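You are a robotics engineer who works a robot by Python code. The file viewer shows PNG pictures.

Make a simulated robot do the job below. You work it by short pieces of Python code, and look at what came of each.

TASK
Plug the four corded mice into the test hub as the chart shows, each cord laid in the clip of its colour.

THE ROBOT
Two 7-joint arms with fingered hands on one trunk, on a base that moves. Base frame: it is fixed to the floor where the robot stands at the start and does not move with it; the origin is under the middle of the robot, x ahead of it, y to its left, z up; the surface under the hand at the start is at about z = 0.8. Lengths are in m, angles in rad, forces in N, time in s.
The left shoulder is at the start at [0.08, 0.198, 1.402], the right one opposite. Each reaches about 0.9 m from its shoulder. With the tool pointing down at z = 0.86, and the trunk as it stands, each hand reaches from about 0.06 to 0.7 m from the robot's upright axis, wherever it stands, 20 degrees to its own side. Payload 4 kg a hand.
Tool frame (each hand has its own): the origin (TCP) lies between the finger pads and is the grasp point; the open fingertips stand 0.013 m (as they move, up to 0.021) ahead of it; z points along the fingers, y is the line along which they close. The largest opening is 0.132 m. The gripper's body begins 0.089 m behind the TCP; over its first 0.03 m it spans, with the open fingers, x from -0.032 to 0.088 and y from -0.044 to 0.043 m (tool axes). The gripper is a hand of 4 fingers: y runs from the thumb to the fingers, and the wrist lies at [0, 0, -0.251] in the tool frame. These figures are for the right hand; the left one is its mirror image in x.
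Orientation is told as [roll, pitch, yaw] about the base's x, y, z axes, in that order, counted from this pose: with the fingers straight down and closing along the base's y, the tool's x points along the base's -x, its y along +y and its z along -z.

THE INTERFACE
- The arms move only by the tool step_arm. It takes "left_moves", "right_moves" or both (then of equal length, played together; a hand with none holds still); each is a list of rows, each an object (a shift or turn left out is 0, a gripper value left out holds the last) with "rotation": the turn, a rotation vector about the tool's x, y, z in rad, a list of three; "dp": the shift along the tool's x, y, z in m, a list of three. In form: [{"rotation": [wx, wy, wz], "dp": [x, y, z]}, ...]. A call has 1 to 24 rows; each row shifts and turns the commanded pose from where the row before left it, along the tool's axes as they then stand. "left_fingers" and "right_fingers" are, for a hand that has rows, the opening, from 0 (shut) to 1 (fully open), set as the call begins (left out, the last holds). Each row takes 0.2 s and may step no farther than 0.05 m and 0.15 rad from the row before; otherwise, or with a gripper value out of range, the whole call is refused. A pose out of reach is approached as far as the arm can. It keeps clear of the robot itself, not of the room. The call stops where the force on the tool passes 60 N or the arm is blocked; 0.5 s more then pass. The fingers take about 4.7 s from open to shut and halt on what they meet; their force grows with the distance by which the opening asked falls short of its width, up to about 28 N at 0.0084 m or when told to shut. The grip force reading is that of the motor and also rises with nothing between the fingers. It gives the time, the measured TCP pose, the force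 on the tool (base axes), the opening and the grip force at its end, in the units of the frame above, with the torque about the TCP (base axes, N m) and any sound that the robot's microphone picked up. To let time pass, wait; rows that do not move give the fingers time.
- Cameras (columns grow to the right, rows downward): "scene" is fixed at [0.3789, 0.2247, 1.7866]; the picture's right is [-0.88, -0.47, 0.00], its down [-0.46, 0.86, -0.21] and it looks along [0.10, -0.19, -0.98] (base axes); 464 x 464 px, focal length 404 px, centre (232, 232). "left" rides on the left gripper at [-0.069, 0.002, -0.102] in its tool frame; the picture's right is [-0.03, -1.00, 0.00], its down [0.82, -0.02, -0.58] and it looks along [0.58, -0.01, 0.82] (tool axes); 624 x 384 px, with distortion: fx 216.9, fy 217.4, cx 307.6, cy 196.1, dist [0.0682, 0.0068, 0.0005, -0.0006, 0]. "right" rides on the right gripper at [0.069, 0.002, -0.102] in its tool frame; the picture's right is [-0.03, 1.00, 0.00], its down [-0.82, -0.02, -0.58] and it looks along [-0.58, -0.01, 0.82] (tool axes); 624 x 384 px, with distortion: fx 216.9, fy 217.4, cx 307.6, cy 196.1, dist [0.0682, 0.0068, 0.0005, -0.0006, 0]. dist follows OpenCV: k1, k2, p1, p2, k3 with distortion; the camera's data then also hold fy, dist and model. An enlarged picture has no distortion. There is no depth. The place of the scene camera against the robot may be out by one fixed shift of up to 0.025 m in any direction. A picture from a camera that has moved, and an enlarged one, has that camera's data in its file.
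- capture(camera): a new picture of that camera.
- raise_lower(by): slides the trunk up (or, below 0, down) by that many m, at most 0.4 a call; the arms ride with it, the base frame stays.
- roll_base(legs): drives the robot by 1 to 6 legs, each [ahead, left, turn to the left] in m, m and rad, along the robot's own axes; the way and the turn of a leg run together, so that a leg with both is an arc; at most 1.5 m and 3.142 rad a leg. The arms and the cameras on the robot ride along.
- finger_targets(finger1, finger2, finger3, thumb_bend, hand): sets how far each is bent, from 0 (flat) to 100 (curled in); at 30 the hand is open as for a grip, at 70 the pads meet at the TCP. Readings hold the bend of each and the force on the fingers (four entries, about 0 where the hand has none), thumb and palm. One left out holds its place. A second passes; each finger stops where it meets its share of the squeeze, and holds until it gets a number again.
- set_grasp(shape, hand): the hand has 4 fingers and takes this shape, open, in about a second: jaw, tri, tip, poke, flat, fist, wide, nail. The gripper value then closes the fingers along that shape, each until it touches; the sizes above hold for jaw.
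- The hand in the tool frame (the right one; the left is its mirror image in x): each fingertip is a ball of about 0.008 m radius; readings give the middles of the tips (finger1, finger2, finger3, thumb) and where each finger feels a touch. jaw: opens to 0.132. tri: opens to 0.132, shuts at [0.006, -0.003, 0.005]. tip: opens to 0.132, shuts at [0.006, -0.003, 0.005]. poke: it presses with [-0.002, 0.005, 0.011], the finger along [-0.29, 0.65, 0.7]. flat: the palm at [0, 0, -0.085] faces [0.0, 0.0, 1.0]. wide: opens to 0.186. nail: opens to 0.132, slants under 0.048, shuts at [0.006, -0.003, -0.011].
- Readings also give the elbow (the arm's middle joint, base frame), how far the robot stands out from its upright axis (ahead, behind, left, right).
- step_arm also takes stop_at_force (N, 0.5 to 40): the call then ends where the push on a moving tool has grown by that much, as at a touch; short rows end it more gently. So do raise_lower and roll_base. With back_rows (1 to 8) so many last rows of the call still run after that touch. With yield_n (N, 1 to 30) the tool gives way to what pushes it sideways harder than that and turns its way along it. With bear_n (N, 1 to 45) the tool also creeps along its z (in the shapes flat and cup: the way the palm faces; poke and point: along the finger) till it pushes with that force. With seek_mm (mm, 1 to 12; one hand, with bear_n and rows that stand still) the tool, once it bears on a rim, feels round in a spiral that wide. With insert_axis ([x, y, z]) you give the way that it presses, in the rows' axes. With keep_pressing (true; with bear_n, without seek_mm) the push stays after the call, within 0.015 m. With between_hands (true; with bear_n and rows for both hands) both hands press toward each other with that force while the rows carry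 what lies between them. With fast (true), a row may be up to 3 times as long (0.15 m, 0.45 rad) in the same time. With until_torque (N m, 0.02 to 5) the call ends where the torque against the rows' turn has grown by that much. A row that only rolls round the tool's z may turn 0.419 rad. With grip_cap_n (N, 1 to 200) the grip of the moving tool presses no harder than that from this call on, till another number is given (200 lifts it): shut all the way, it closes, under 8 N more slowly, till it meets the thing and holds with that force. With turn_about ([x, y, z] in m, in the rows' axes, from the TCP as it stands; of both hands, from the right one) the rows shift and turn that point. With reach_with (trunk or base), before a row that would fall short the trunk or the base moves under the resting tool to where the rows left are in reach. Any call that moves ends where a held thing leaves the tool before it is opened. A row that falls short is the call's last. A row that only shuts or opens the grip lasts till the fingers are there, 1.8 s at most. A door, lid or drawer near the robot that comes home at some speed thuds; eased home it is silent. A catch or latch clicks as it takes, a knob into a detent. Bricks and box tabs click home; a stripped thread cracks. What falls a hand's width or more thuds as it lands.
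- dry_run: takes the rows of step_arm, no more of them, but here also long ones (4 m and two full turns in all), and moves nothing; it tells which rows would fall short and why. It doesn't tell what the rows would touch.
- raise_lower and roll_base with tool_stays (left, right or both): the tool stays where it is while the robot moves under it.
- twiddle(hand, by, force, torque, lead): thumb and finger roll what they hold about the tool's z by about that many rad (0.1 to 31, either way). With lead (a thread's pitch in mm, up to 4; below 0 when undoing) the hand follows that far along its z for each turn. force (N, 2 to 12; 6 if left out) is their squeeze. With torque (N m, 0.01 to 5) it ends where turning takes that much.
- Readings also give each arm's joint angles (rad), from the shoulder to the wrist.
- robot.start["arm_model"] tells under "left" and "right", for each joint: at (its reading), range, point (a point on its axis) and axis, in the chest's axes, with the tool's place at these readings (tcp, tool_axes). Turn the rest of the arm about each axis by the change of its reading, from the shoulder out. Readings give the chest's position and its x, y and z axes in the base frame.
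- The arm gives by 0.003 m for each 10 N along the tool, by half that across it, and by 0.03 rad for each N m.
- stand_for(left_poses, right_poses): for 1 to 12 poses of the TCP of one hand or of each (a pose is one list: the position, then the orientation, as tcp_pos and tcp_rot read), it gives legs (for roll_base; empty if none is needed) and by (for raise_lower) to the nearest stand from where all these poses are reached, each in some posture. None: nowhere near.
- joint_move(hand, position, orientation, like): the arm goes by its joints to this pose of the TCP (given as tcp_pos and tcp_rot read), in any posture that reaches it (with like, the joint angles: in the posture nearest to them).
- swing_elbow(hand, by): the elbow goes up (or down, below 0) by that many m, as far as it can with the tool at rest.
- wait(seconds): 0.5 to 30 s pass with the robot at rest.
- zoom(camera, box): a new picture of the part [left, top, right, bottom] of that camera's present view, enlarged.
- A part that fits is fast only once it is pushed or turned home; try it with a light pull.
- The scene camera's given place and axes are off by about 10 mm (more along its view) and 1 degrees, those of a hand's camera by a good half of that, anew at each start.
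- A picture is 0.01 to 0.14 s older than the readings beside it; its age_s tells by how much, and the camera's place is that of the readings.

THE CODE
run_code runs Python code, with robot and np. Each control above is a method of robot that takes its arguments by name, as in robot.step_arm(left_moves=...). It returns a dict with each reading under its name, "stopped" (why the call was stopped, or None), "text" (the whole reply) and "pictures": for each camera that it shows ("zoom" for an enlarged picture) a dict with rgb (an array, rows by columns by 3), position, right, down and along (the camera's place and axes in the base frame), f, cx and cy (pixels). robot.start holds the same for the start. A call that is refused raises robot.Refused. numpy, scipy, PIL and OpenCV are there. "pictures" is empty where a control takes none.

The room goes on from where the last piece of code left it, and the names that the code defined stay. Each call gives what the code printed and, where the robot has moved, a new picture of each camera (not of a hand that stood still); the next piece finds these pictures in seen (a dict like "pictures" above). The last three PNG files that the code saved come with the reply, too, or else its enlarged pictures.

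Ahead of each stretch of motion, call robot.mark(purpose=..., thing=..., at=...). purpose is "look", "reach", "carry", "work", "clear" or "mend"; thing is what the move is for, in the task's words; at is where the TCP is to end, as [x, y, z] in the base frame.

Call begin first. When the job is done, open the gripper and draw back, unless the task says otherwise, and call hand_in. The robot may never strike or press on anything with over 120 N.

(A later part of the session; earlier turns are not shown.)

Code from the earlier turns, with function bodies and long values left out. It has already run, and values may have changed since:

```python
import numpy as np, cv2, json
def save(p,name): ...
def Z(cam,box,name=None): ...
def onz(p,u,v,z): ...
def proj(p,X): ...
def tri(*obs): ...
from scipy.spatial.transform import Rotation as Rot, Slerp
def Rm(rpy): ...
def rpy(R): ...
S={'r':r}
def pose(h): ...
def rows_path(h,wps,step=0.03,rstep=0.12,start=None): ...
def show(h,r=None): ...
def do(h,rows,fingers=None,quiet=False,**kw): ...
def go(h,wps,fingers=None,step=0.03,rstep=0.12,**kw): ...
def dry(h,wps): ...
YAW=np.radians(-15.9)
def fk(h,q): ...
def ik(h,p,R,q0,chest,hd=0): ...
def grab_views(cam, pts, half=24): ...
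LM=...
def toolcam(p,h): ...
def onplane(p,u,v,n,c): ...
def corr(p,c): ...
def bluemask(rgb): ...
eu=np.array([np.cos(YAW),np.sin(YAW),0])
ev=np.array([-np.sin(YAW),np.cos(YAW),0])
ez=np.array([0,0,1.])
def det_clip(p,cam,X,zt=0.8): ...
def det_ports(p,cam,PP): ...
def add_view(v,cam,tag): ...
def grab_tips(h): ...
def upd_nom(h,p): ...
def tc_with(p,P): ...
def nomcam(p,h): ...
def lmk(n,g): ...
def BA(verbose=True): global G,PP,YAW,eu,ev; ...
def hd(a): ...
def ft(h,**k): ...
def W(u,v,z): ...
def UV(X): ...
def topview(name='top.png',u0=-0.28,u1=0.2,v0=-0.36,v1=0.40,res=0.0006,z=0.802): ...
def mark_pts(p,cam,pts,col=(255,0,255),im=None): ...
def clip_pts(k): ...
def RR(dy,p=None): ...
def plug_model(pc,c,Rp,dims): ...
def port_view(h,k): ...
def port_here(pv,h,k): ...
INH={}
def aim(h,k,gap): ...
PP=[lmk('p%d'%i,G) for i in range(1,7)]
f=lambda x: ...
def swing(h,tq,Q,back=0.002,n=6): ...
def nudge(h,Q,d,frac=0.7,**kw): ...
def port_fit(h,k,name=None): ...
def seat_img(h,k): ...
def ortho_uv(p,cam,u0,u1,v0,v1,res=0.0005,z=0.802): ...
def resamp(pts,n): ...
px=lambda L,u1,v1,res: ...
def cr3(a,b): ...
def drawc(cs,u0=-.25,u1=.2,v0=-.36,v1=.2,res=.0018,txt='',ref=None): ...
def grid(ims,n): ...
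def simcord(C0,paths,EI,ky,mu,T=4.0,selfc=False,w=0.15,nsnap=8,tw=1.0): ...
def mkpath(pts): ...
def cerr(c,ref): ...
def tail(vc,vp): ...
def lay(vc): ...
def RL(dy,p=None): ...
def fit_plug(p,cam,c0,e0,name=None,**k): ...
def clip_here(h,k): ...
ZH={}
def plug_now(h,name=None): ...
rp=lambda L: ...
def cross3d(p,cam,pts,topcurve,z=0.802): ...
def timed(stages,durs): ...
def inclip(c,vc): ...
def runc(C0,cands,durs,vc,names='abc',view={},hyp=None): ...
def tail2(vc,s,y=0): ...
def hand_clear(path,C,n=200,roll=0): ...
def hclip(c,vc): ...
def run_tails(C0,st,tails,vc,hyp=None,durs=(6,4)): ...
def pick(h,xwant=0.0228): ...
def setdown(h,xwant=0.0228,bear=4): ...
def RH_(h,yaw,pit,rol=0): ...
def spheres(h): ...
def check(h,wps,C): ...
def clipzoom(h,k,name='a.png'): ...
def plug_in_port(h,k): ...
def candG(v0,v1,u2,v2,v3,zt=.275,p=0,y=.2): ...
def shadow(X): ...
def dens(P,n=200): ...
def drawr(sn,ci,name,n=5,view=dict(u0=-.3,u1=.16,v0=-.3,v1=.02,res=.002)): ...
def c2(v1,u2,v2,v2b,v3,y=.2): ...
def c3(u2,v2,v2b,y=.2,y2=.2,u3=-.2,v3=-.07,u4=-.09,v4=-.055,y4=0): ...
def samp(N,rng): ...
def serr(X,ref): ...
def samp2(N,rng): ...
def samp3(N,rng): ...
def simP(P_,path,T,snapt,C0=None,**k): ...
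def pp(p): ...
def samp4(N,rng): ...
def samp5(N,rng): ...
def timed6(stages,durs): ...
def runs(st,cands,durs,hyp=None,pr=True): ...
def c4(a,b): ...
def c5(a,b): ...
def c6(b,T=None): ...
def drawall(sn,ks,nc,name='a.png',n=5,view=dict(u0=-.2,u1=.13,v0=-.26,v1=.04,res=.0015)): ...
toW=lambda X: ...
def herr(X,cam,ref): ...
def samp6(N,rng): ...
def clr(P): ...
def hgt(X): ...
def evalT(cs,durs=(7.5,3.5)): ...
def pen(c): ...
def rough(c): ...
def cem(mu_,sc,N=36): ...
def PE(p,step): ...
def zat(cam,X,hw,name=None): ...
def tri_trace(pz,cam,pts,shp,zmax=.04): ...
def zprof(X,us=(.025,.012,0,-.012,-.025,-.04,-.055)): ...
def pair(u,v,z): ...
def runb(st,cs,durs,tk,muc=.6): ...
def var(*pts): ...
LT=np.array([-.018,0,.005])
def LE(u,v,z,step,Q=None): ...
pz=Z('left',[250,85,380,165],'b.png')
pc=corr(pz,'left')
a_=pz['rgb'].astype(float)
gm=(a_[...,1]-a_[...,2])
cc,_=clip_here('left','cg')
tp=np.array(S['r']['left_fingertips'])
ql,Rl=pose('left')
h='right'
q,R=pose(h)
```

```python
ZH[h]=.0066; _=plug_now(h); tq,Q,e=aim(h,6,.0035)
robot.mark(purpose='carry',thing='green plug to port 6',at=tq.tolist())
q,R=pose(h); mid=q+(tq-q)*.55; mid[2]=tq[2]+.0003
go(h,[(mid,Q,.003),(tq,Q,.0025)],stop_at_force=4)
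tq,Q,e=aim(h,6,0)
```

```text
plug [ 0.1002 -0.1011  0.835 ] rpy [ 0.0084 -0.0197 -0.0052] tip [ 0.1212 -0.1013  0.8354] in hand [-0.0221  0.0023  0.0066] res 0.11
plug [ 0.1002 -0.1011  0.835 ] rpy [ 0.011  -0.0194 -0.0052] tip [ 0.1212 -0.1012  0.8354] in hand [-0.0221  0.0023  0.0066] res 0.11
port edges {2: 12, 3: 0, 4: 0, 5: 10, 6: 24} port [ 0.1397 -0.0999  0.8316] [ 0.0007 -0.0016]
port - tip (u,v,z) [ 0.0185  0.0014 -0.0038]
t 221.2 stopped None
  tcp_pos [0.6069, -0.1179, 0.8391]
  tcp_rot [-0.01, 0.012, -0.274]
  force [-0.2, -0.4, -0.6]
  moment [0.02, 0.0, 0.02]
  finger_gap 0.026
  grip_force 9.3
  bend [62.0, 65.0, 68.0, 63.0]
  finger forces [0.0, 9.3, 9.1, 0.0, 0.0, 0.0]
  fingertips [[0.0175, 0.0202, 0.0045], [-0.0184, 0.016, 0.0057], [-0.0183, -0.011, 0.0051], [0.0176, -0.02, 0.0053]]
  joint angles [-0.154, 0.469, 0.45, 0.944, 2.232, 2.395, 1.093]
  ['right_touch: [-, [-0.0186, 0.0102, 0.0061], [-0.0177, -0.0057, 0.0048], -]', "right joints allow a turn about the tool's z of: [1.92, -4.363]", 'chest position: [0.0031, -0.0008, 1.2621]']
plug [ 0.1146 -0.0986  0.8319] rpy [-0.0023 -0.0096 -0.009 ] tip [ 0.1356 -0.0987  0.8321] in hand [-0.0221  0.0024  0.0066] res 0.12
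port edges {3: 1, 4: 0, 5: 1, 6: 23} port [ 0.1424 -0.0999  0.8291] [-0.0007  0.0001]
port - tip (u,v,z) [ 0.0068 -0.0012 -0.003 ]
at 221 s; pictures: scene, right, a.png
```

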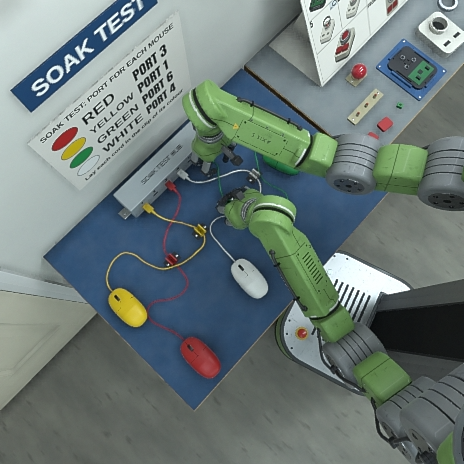

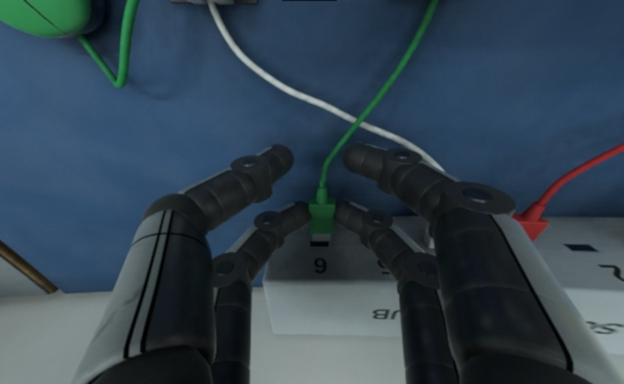

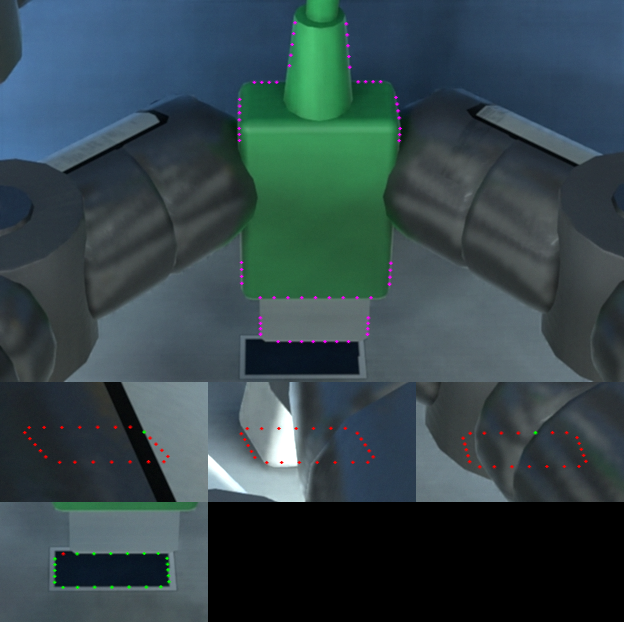

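```python
def aim2(h,k):
    c,Rw,vis=plug_now(h); Pt,pv=port_fit(h,k); q,R=pose(h); o=corr(S['pp'],h)['position']; Pt=o+(Pt-o)*((.1396-UV(o)[0])/((Pt-o)@eu))
    u,v=proj(corr(robot.capture(camera=h)['pictures'][h],h),Pt)[0]; pz=Z(h,[int(u-52),int(v-44),int(u+52),int(v+20)]); save(cv2.resize(pz['rgb'][140:340,190:434],None,fx=3,fy=3,interpolation=cv2.INTER_CUBIC),'a.png')
    e=Pt-(c+Rw[:,0]*0.021); print('port - tip',np.array([e@eu,e@ev,e[2]])); return Rot.from_euler('z',YAW).as_matrix()@Rw.T@R,e
nudge(h,Q,eu*.0022-ev*.0008-ez*.0003,.6,quiet=True,stop_at_force=4); print(S['r']['stopped'],S['r']['right_force'])
Q,e=aim2(h,6)
```

```text
None [-0.4, 0.2, 0.1]
plug [ 0.117  -0.0994  0.8327] rpy [-0.0067 -0.0093 -0.0039] tip [ 0.138  -0.0995  0.8329] in hand [-0.0221  0.0024  0.0066] res 0.11
port edges {3: 0, 4: 0, 5: 4, 6: 15} port [ 0.1418 -0.0997  0.8303] [ 0.001  -0.0012]
port - tip [ 0.0016 -0.0004 -0.0005]
at 222 s; pictures: scene, a.png
```

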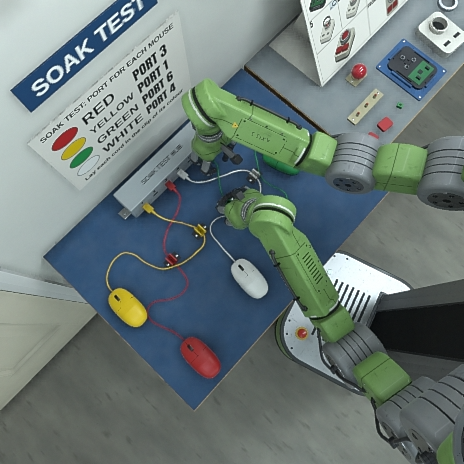

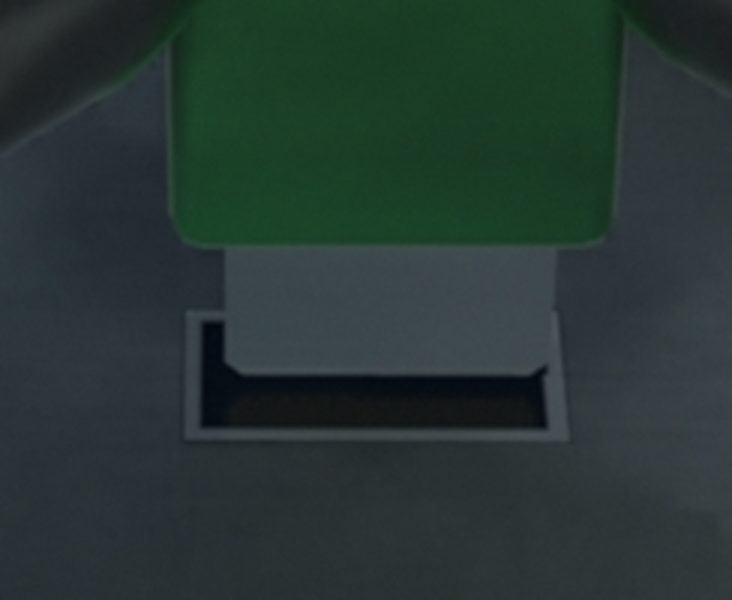

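```python
q,R=pose(h); robot.mark(purpose='work',thing='green plug into port 6',at=(q+eu*.011).tolist())
c1_=q+eu*.0008-ev*.0005-ez*.0005
go(h,[(c1_,None,.001),(c1_+eu*.006,None,.0015)],stop_at_force=5)
Q,e=aim2(h,6)
```

```text
t 223.7 stopped None
  tcp_pos [0.6131, -0.1218, 0.8377]
  tcp_rot [-0.008, 0.02, -0.264]
  force [-4.7, 1.3, 0.0]
  moment [0.01, 0.03, 0.05]
  finger_gap 0.026
  grip_force 9.1
  bend [62.0, 65.0, 68.0, 63.0]
  finger forces [0.0, 9.4, 8.7, 0.0, 0.0, 0.0]
  fingertips [[0.0175, 0.0202, 0.0045], [-0.0184, 0.016, 0.0057], [-0.0183, -0.011, 0.0051], [0.0176, -0.02, 0.0053]]
  joint angles [-0.143, 0.515, 0.419, 0.908, 2.255, 2.368, 1.091]
  ['right_touch: [-, [-0.018, 0.01, 0.0064], [-0.0192, -0.0055, 0.0053], -]', "right joints allow a turn about the tool's z of: [1.92, -4.363]", 'chest position: [0.0032, 0.0003, 1.2612]']
plug [ 0.1207 -0.0994  0.8307] rpy [0.004  0.0252 0.0158] tip [ 0.1417 -0.099   0.8301] in hand [-0.0213  0.0025  0.0066] res 0.24
port edges {3: 2, 4: 2, 5: 0, 6: 17} port [ 0.1386 -0.0991  0.8321] [-0.0003  0.0021]
port - tip [-0.0021  0.      0.0009]
at 224 s; pictures: scene, right, a.png
```

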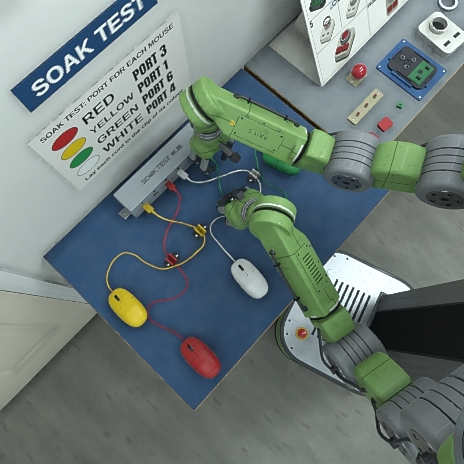

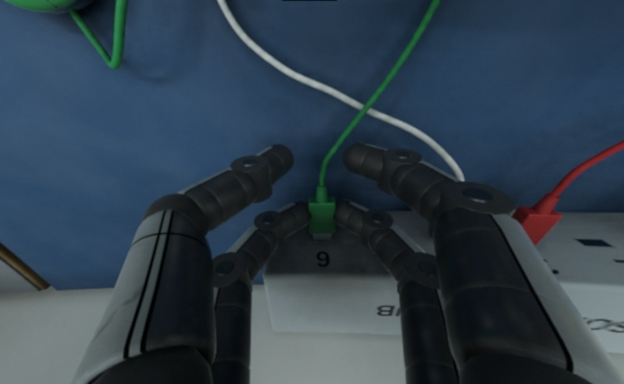

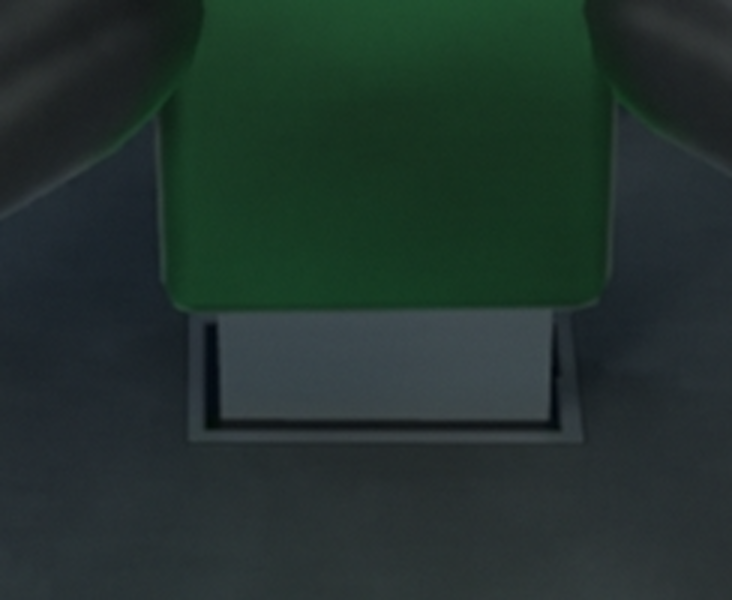

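```python
q,R=pose(h)
go(h,[(q+eu*.006+ez*.0003,None,.0015)],stop_at_force=8); print([l for l in S['r']['text'].split('\n') if 'heard' in l])
Q,e=aim2(h,6); _=plug_now(h,'b.png')
```

```text
t 225.0 stopped None
  tcp_pos [0.6181, -0.1211, 0.8378]
  tcp_rot [-0.009, 0.024, -0.265]
  force [-9.1, 3.3, -0.2]
  moment [0.03, 0.03, 0.05]
  finger_gap 0.026
  grip_force 8.6
  bend [62.0, 65.0, 68.0, 63.0]
  finger forces [0.1, 9.4, 8.7, 0.0, 0.0, 0.1]
  fingertips [[0.0175, 0.0202, 0.0045], [-0.0184, 0.016, 0.0057], [-0.0183, -0.011, 0.0051], [0.0176, -0.02, 0.0053]]
  joint angles [-0.14, 0.541, 0.4, 0.888, 2.265, 2.354, 1.098]
  ['right_touch: [-, [-0.0178, 0.01, 0.0066], [-0.0178, -0.0051, 0.005], -]', "right joints allow a turn about the tool's z of: [1.92, -4.363]", 'chest position: [0.0028, 0.0003, 1.2607]']
[]
plug [ 0.1229 -0.0999  0.8311] rpy [-0.0094 -0.0407  0.0015] tip [ 0.1439 -0.0999  0.8319] in hand [-0.0203  0.0024  0.0066] res 0.17
port edges {3: 3, 4: 3, 5: 2, 6: 12} port [ 0.1398 -0.0999  0.8304] [-0.0008  0.0005]
port - tip [-0.0043  0.     -0.0013]
plug [ 0.1229 -0.0998  0.8312] rpy [-0.0134 -0.0287 -0.0051] tip [ 0.1439 -0.0999  0.8318] in hand [-0.0203  0.0023  0.0066] res 0.14
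at 227 s; pictures: scene, right, a.png, b.png
```

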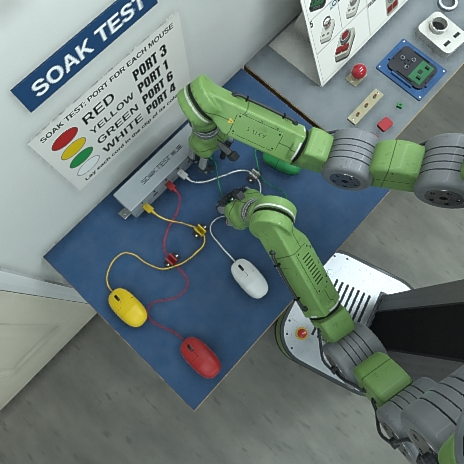

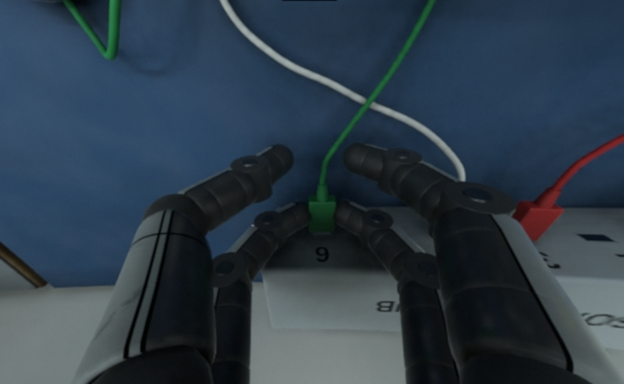

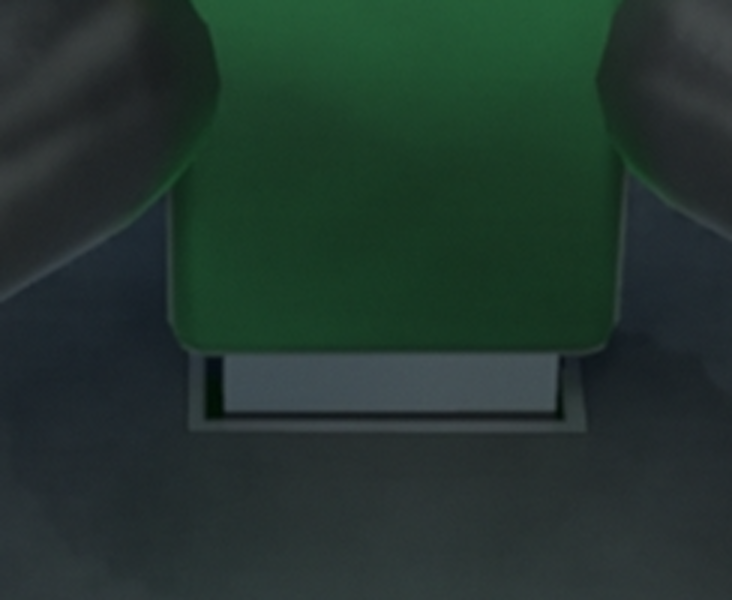

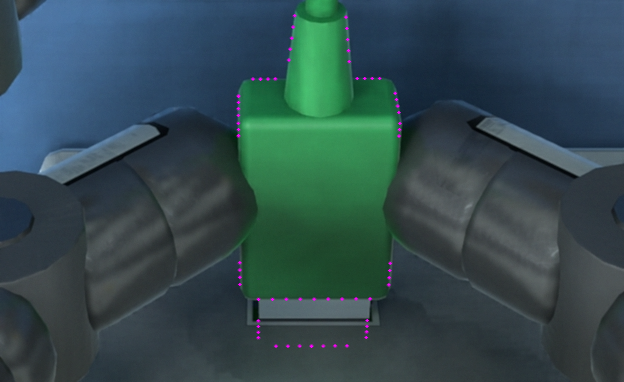

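```python
q,R=pose(h)
go(h,[(q+eu*.0075,None,.0025)],stop_at_force=5); print([l for l in S['r']['text'].split('\n') if 'heard' in l])
_=plug_now(h,'b.png')
```

```text
t 230.8 stopped stopped in row 3 (right hand): the force on the tool changed by as much as was asked; the commanded pose now lies on the row's line, as far along as the tool got
  tcp_pos [0.6219, -0.1234, 0.8393]
  tcp_rot [-0.009, 0.026, -0.265]
  force [-1.5, 1.8, 0.2]
  moment [0.02, -0.01, 0.01]
  finger_gap 0.026
  grip_force 10.0
  bend [62.0, 65.0, 68.0, 63.0]
  finger forces [0.1, 9.4, 9.1, 0.0, 0.0, 0.0]
  fingertips [[0.0175, 0.0202, 0.0045], [-0.0184, 0.016, 0.0057], [-0.0183, -0.011, 0.0051], [0.0176, -0.02, 0.0053]]
  joint angles [-0.136, 0.559, 0.389, 0.874, 2.272, 2.346, 1.101]
  ['right_touch: [-, [-0.0179, 0.01, 0.0063], [-0.0176, -0.0058, 0.0056], -]', "right joints allow a turn about the tool's z of: [1.92, -4.363]", 'chest position: [0.0026, 0.0006, 1.2613]', 'heard: snap', "stopped in row 3 (right hand): the force on the tool changed by as much as was asked; the commanded pose now lies on the row's line, as far along as the tool got"]
['heard: snap']
plug [ 0.1264 -0.0998  0.8316] rpy [-0.0065 -0.0992  0.0187] tip [ 0.1473 -0.0994  0.8337] in hand [-0.0191  0.0025  0.0066] res 0.45
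at 231 s; pictures: scene, right, b.png
```

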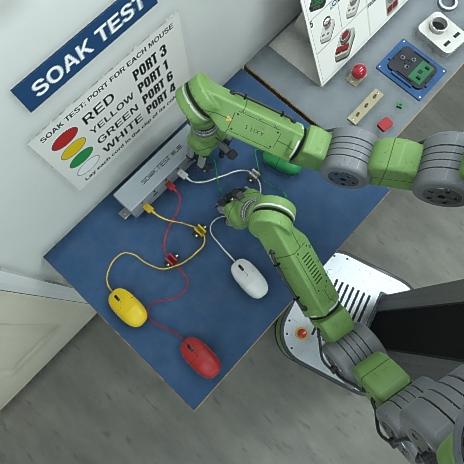

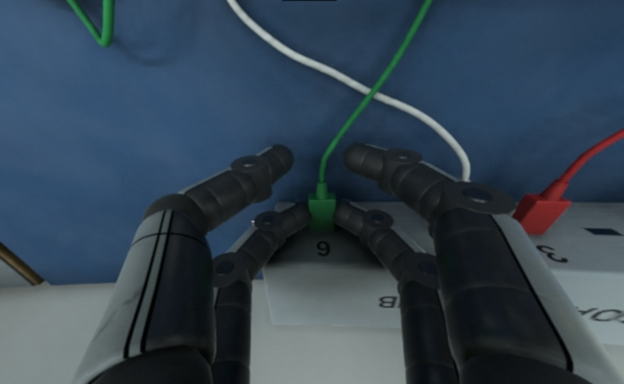

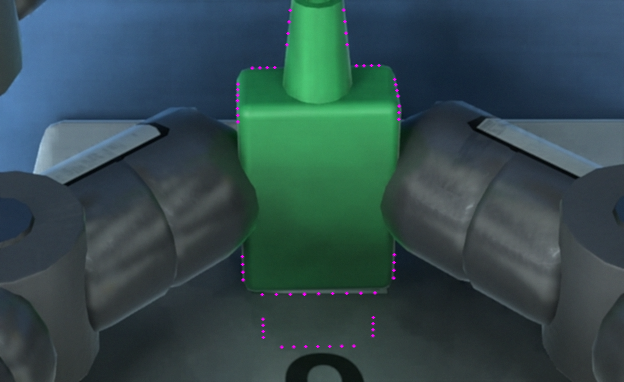

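```python
q,R=pose(h); robot.mark(purpose='work',thing='green plug, light pull',at=(q-eu*.002).tolist())
do(h,rows_path(h,[(q-eu*.0055,None,.002)])+[{}]*2)
_=plug_now(h,'b.png')
```

```text
t 231.8 stopped None
  tcp_pos [0.6195, -0.1221, 0.8392]
  tcp_rot [-0.009, 0.02, -0.263]
  force [9.1, -2.0, -1.0]
  moment [0.0, -0.01, 0.01]
  finger_gap 0.026
  grip_force 9.2
  bend [62.0, 65.0, 68.0, 63.0]
  finger forces [0.0, 9.4, 8.6, 0.0, 0.0, 0.1]
  fingertips [[0.0175, 0.0202, 0.0045], [-0.0184, 0.016, 0.0057], [-0.0183, -0.011, 0.0051], [0.0176, -0.02, 0.0053]]
  joint angles [-0.14, 0.529, 0.414, 0.901, 2.255, 2.363, 1.089]
  ['left_mean force: [-0.18, -0.02, 0.04]', 'right_mean force: [8.95, -1.56, -1.47]', 'right_touch: [-, [-0.0194, 0.0108, 0.0056], [-0.0178, -0.0047, 0.0043], -]', "right joints allow a turn about the tool's z of: [1.92, -4.363]", 'chest position: [0.0063, -0.0017, 1.2618]']
plug [ 0.1272 -0.101   0.8333] rpy [-0.013   0.0369  0.0234] tip [ 0.1481 -0.1005  0.8325] in hand [-0.0203  0.0025  0.0066] res 0.15
at 232 s; pictures: scene, b.png
```

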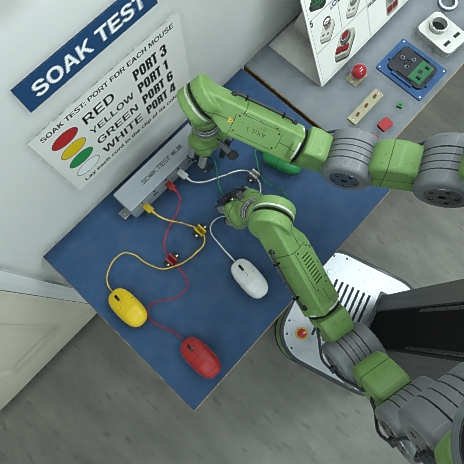

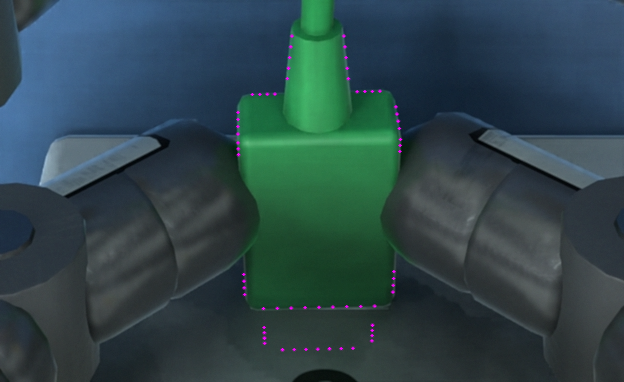

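```python
pk=W(-.06,-.26,.905); robot.mark(purpose='clear',thing='green plug',at=pk.tolist())
ft(h,finger2=61,finger3=61)
q,R=pose(h)
wps=[(q-eu*.004+ez*.012,None,.006),(q-eu*.012+ez*.042-ev*.012,None,.012),(W(.06,-.22,.905),RH_(h,0,0),.022),(pk,RH_(h,0,0),.02)]
t=robot.dry_run(right_moves=rows_path(h,wps))['text']; print(t)
if t.startswith('every row') and max(S['r']['right_finger forces'])<.5:
    go(h,wps,fingers=.8); print(S['r']['left_tcp_pos'],S['r']['left_force'])
    _=topview('tv.png',-0.18,0.2,-0.3,0.2,0.0006); _=zat('right',LM['cg']+ez*.01,55,'a.png')
```

```text
t 232.7 stopped None
  tcp_pos [0.6162, -0.1223, 0.8404]
  tcp_rot [-0.009, 0.024, -0.265]
  force [0.0, 0.3, -0.6]
  moment [0.0, 0.02, 0.0]
  finger_gap 0.026
  grip_force 0.1
  bend [62.0, 60.0, 61.0, 63.0]
  finger forces [0.0, 0.1, 0.0, 0.0, 0.0, 0.1]
  fingertips [[0.0175, 0.0202, 0.0045], [-0.018, 0.0242, 0.0053], [-0.0178, -0.0233, 0.0049], [0.0176, -0.02, 0.0053]]
  joint angles [-0.141, 0.527, 0.414, 0.899, 2.255, 2.368, 1.089]
  ['left_mean force: [-0.16, 0.21, 0.3]', 'right_mean force: [2.73, -0.24, -0.27]', 'chest position: [0.0025, 0.0008, 1.2626]']
every row is in reach
right fingertips at the last pose, as now bent (base frame): [[0.406, -0.205, 0.898], [0.442, -0.211, 0.898], [0.429, -0.256, 0.898], [0.395, -0.243, 0.898]]
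t 237.1 stopped None
  tcp_pos [0.4172, -0.227, 0.9026]
  tcp_rot [0.004, -0.004, -0.278]
  force [-0.2, -0.8, 0.1]
  moment [0.0, -0.01, 0.01]
  finger_gap 0.104
  grip_force 0.1
  bend [38.0, 38.0, 38.0, 39.0]
  finger forces [0.0, 0.0, 0.0, 0.1, 0.0, 0.0]
  fingertips [[0.0183, 0.0601, 0.006], [-0.0181, 0.0614, 0.0053], [-0.018, -0.0626, 0.0057], [0.0171, -0.0596, 0.0057]]
  joint angles [0.091, -0.635, 1.466, 1.229, 1.881, 2.826, 0.496]
  ["right joints allow a turn about the tool's z of: [2.443, -3.665]", 'chest position: [0.0018, -0.0011, 1.2637]']
[0.5187, -0.0417, 0.8248] [0.1, 0.9, 0.7]
at 237 s; pictures: scene, right, tv.png, a.png
```

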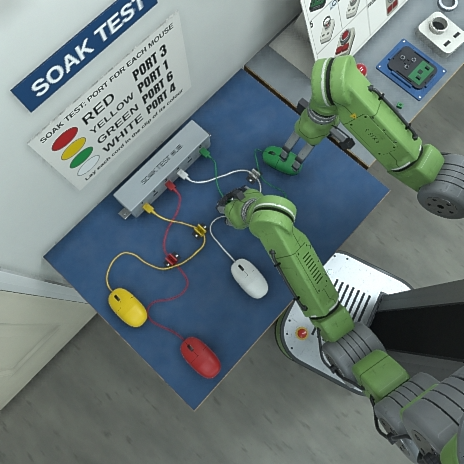

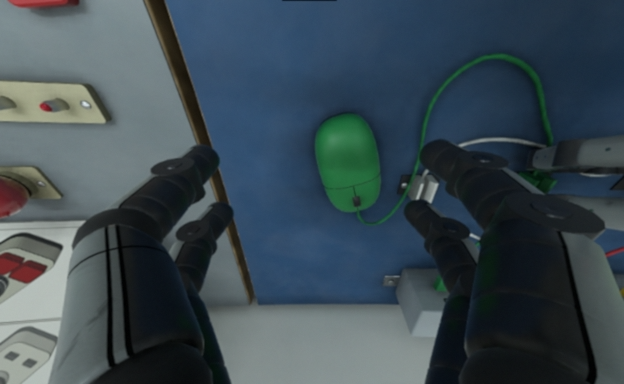

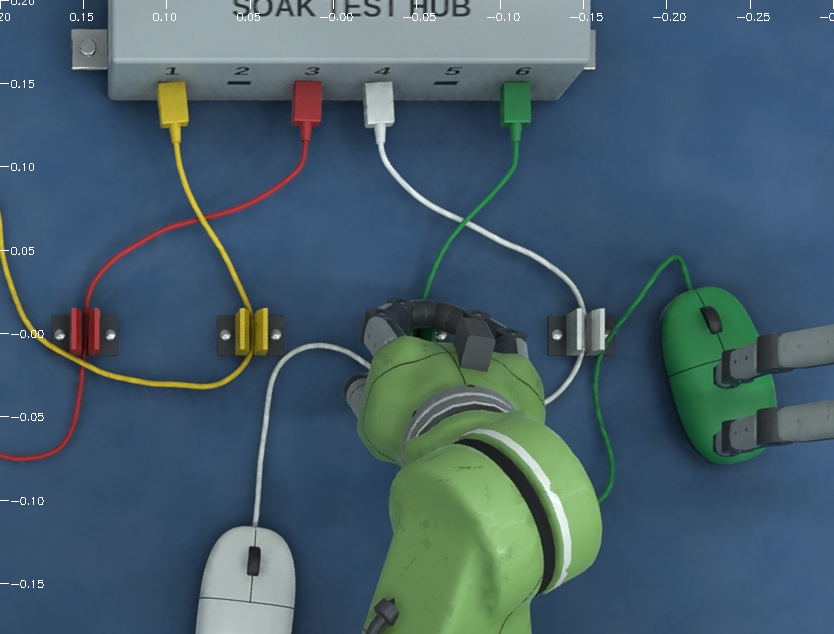

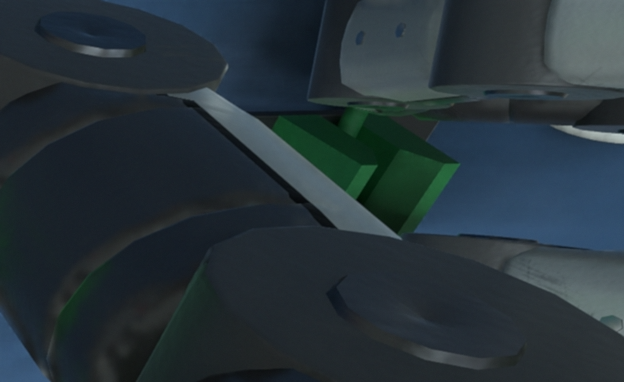

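```python
robot.mark(purpose='clear',thing='green cord',at=LE(-.026,-.05,.034,0)[0].tolist())
ql,Rl=pose('left'); go('left',[(ql+ez*.011,None,.002)])
ql,Rl=pose('left'); print('lid',UV(ql+Rl@LT))
_=Z('left',[250,120,370,194],'b.png'); pzr=Z('right',[490,140,594,204]); save(cv2.resize(pzr['rgb'],None,fx=2,fy=2,interpolation=cv2.INTER_CUBIC),'a.png')
```

```text
t 238.7 stopped None
  tcp_pos [0.5201, -0.0387, 0.8345]
  tcp_rot [0.001, 0.518, 2.719]
  force [0.0, 0.8, -0.1]
  moment [-0.03, 0.04, 0.0]
  finger_gap 0.0007
  grip_force 3.0
  bend [71.0, 71.0, 71.0, 69.0]
  finger forces [0.0, 0.0, 0.1, 0.0, 0.1, 0.0]
  fingertips [[-0.0173, 0.0058, 0.0049], [0.0188, 0.0061, 0.0056], [0.0177, -0.0069, 0.0051], [-0.0189, -0.0073, 0.0047]]
  joint angles [-0.52, -0.145, 0.588, 1.548, 2.545, 1.773, 1.108]
  ["left joints allow a turn about the tool's z of: [4.189, -1.92]", 'chest position: [0.0018, -0.0011, 1.2637]']
lid [-0.0259 -0.0471  0.8212]
at 239 s; pictures: scene, left, b.png, a.png
```

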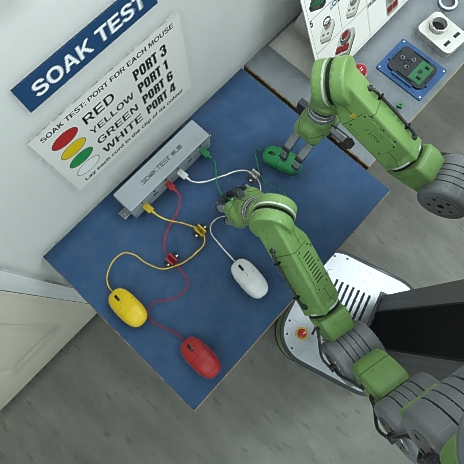

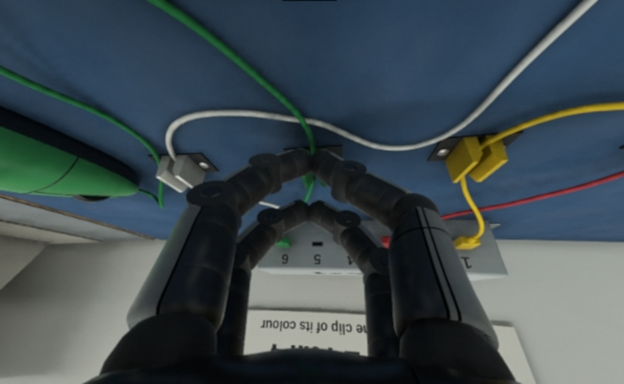

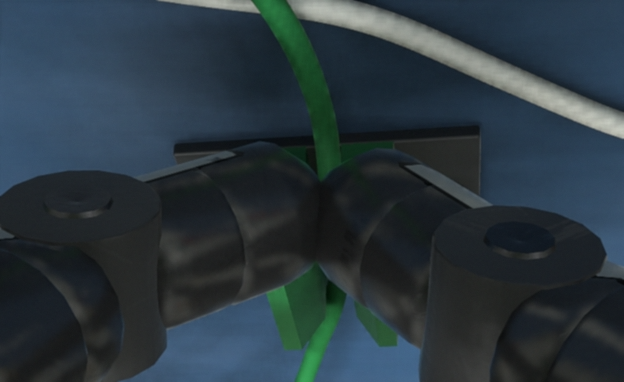

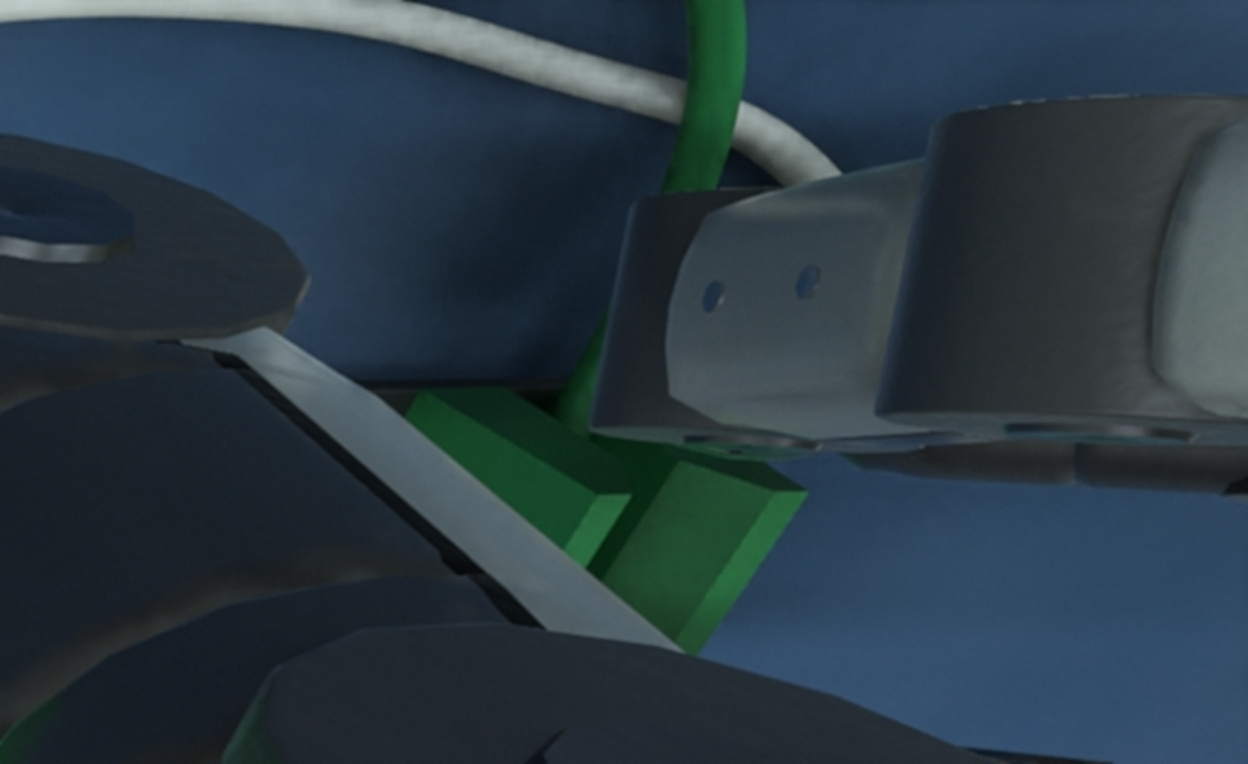

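```python
tv9=topview('tv.png',-0.04,0.12,-0.13,0.0,0.0002)
plz=Z('left',[260,160,364,224]); save(cv2.resize(plz['rgb'],None,fx=2,fy=2,interpolation=cv2.INTER_CUBIC),'b.png')
```

```text
at 239 s; pictures: tv.png, b.png
```

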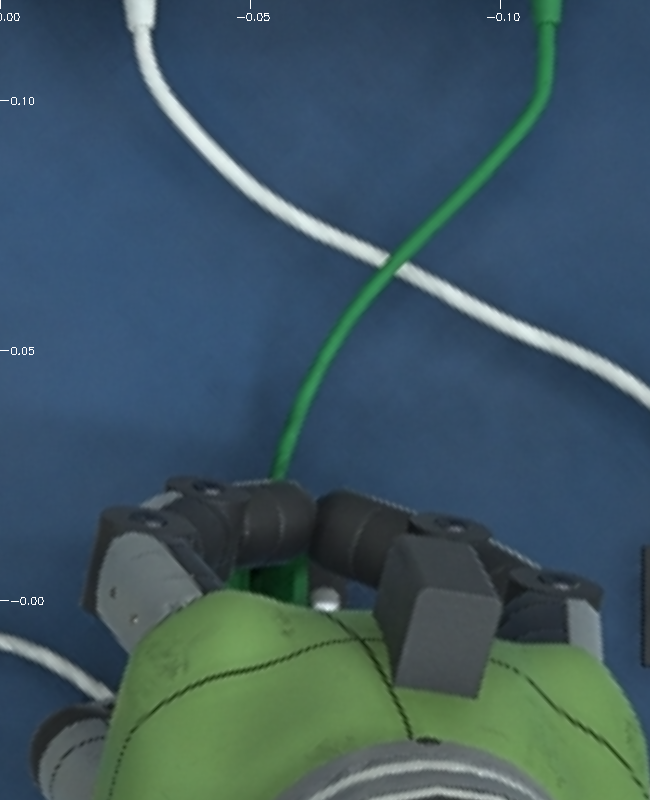

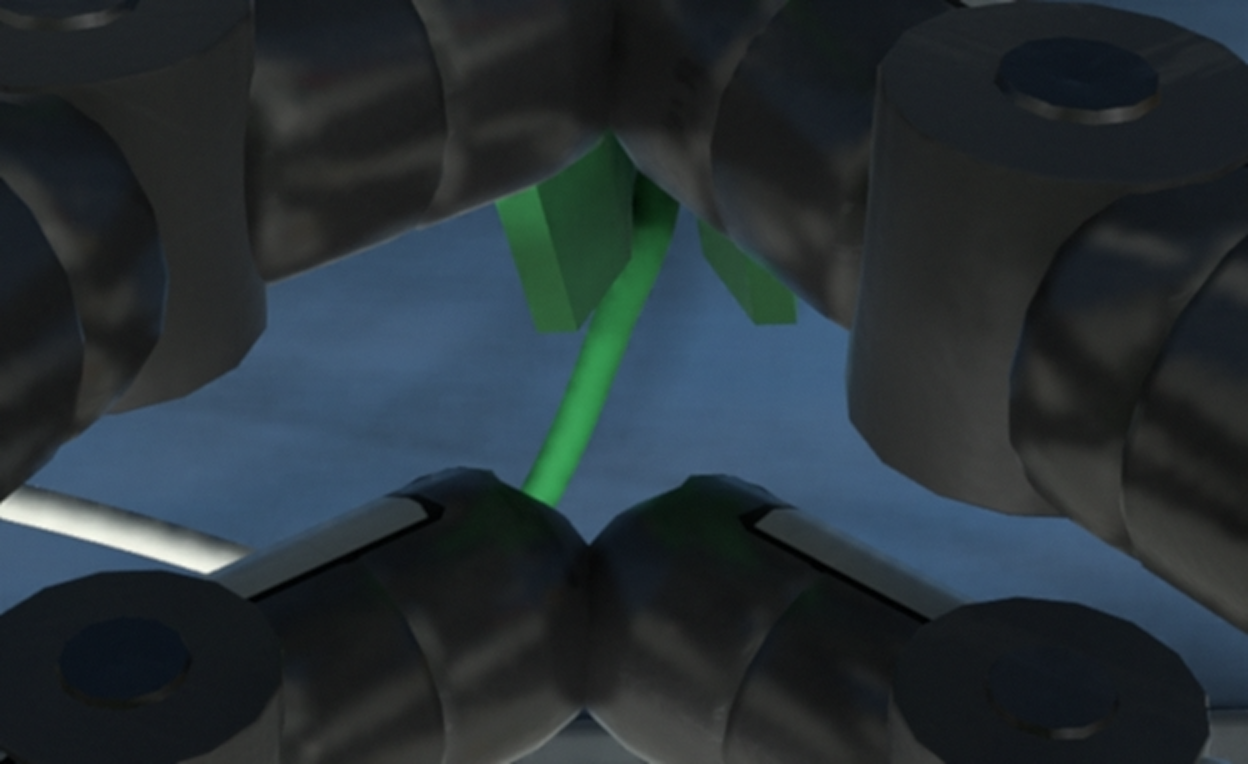

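```python
pk=W(-.1,.1,.9); robot.mark(purpose='clear',thing='green cord',at=pk.tolist())
ql,Rl=pose('left')
wps=[(ql+ez*.025-eu*.006,None,.009),(W(-.05,.0,.888),RH_('left',-.08,-.35),.016),(pk,RH_('left',0,-.15),.016)]
t=robot.dry_run(left_moves=rows_path('left',wps))['text']; print(t)
if t.startswith('every row'):
    go('left',wps,fingers=.8)
    tvF=topview('tv.png',-0.28,0.22,-0.36,0.38,0.0006)
    im=[zat('left',LM[k]+ez*.008,52)['rgb'] for k in('cr','cy','cg')]+[zat('right',LM[k]+ez*.008,52)['rgb'] for k in('cg',)]
    save(np.vstack([np.hstack(im[:2]),np.hstack(im[2:])]),'a.png')
```

```text
every row is in reach
left fingertips at the last pose, as now bent (base frame): [[0.458, 0.126, 0.893], [0.493, 0.116, 0.899], [0.496, 0.129, 0.899], [0.462, 0.139, 0.894]]
t 242.5 stopped None
  tcp_pos [0.476, 0.1288, 0.9023]
  tcp_rot [0.005, 0.152, 2.861]
  force [0.4, 0.5, -0.1]
  moment [0.04, -0.01, 0.01]
  finger_gap 0.1068
  grip_force 0.0
  bend [38.0, 38.0, 38.0, 37.0]
  finger forces [0.0, 0.0, 0.0, 0.0, 0.0, 0.1]
  fingertips [[-0.0183, 0.06, 0.0046], [0.0183, 0.0604, 0.006], [0.0178, -0.0614, 0.0057], [-0.0178, -0.0604, 0.0054]]
  joint angles [-0.157, -0.344, 1.136, 1.365, 2.033, 2.683, 0.326]
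  ["left joints allow a turn about the tool's z of: [3.491, -2.793]", 'chest position: [0.0027, -0.0001, 1.2622]']
at 242 s; pictures: scene, left, tv.png, a.png
```

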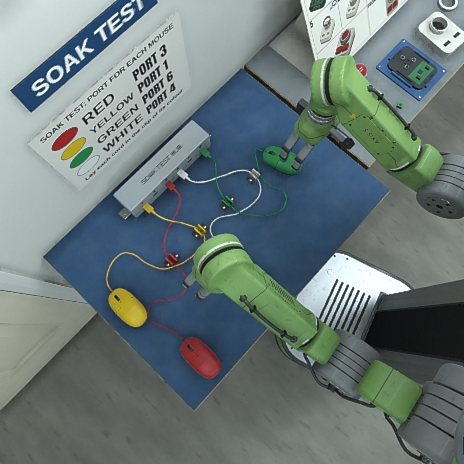

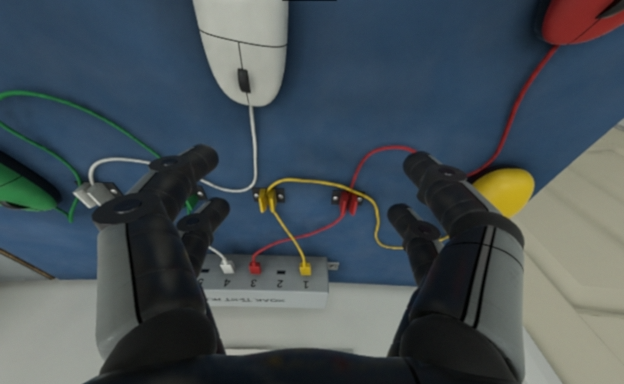

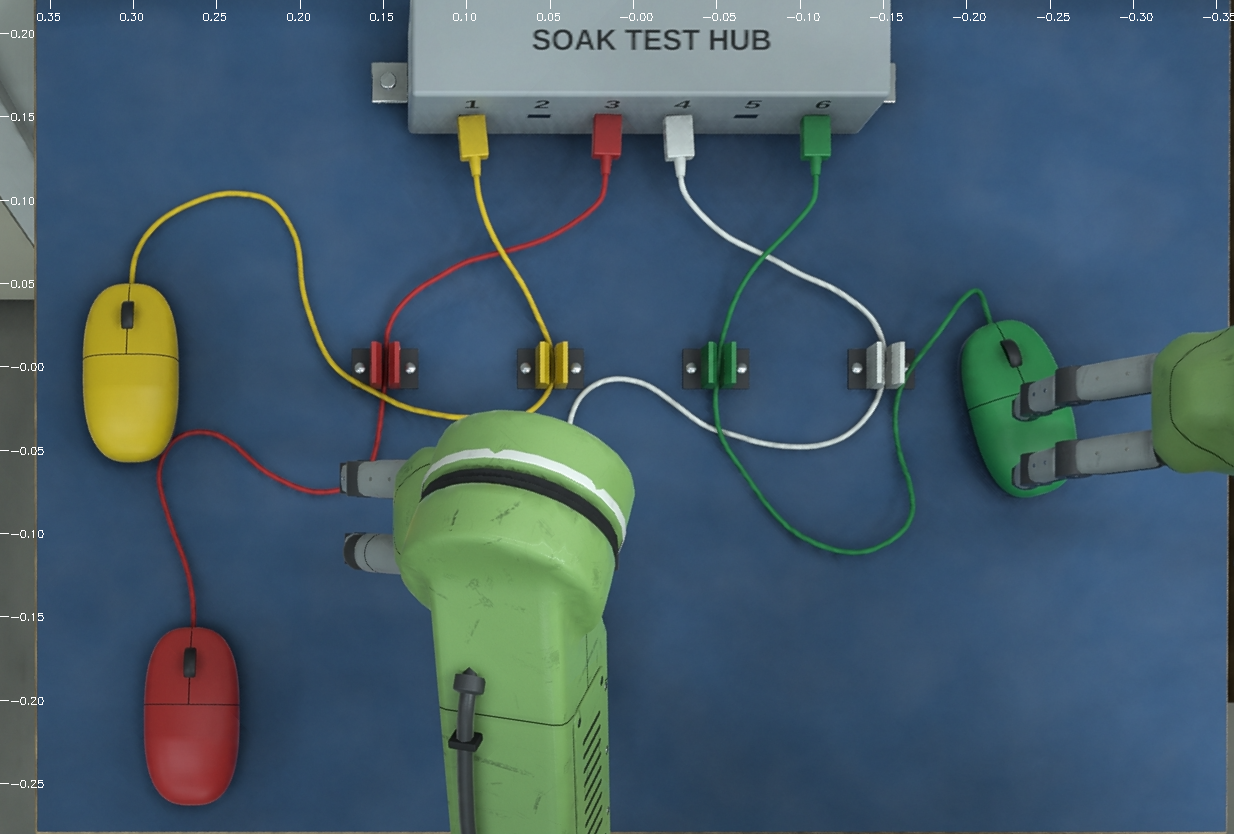

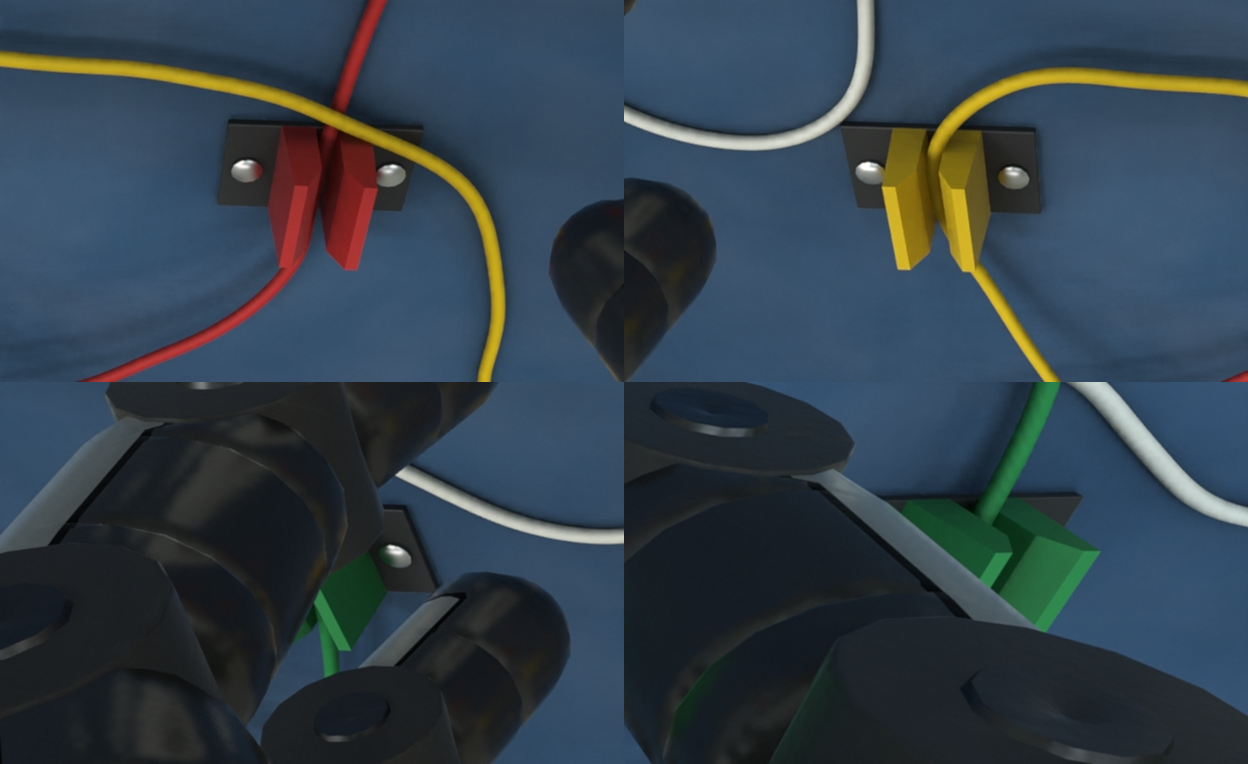

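```python
g_a=zat('right',LM['cg']+ez*.008,52)['rgb']; s_a=zat('scene',LM['cg']+ez*.008,22)['rgb']
S['r']=robot.wait(seconds=12); print([l for l in S['r']['text'].split('\n') if 'heard' in l])
g_b=zat('right',LM['cg']+ez*.008,52)['rgb']; s_b=zat('scene',LM['cg']+ez*.008,22)['rgb']
w_r=zat('right',LM['cw']+ez*.008,52)['rgb']; w_l=zat('left',LM['cw']+ez*.008,52)['rgb']
save(np.vstack([np.hstack([g_a,g_b]),np.hstack([w_r,w_l])]),'a.png')
save(np.hstack([s_a,s_b,zat('scene',LM['cw']+ez*.008,22)['rgb']]),'b.png')
save(np.hstack([Z('scene',[20,20,220,220])['rgb'],zat('scene',(PP[0]+PP[2])/2,24)['rgb'],zat('scene',(PP[3]+PP[5])/2,24)['rgb']]),'c.png')
```

```text
[]
at 254 s; pictures: scene, a.png, b.png, c.png
```

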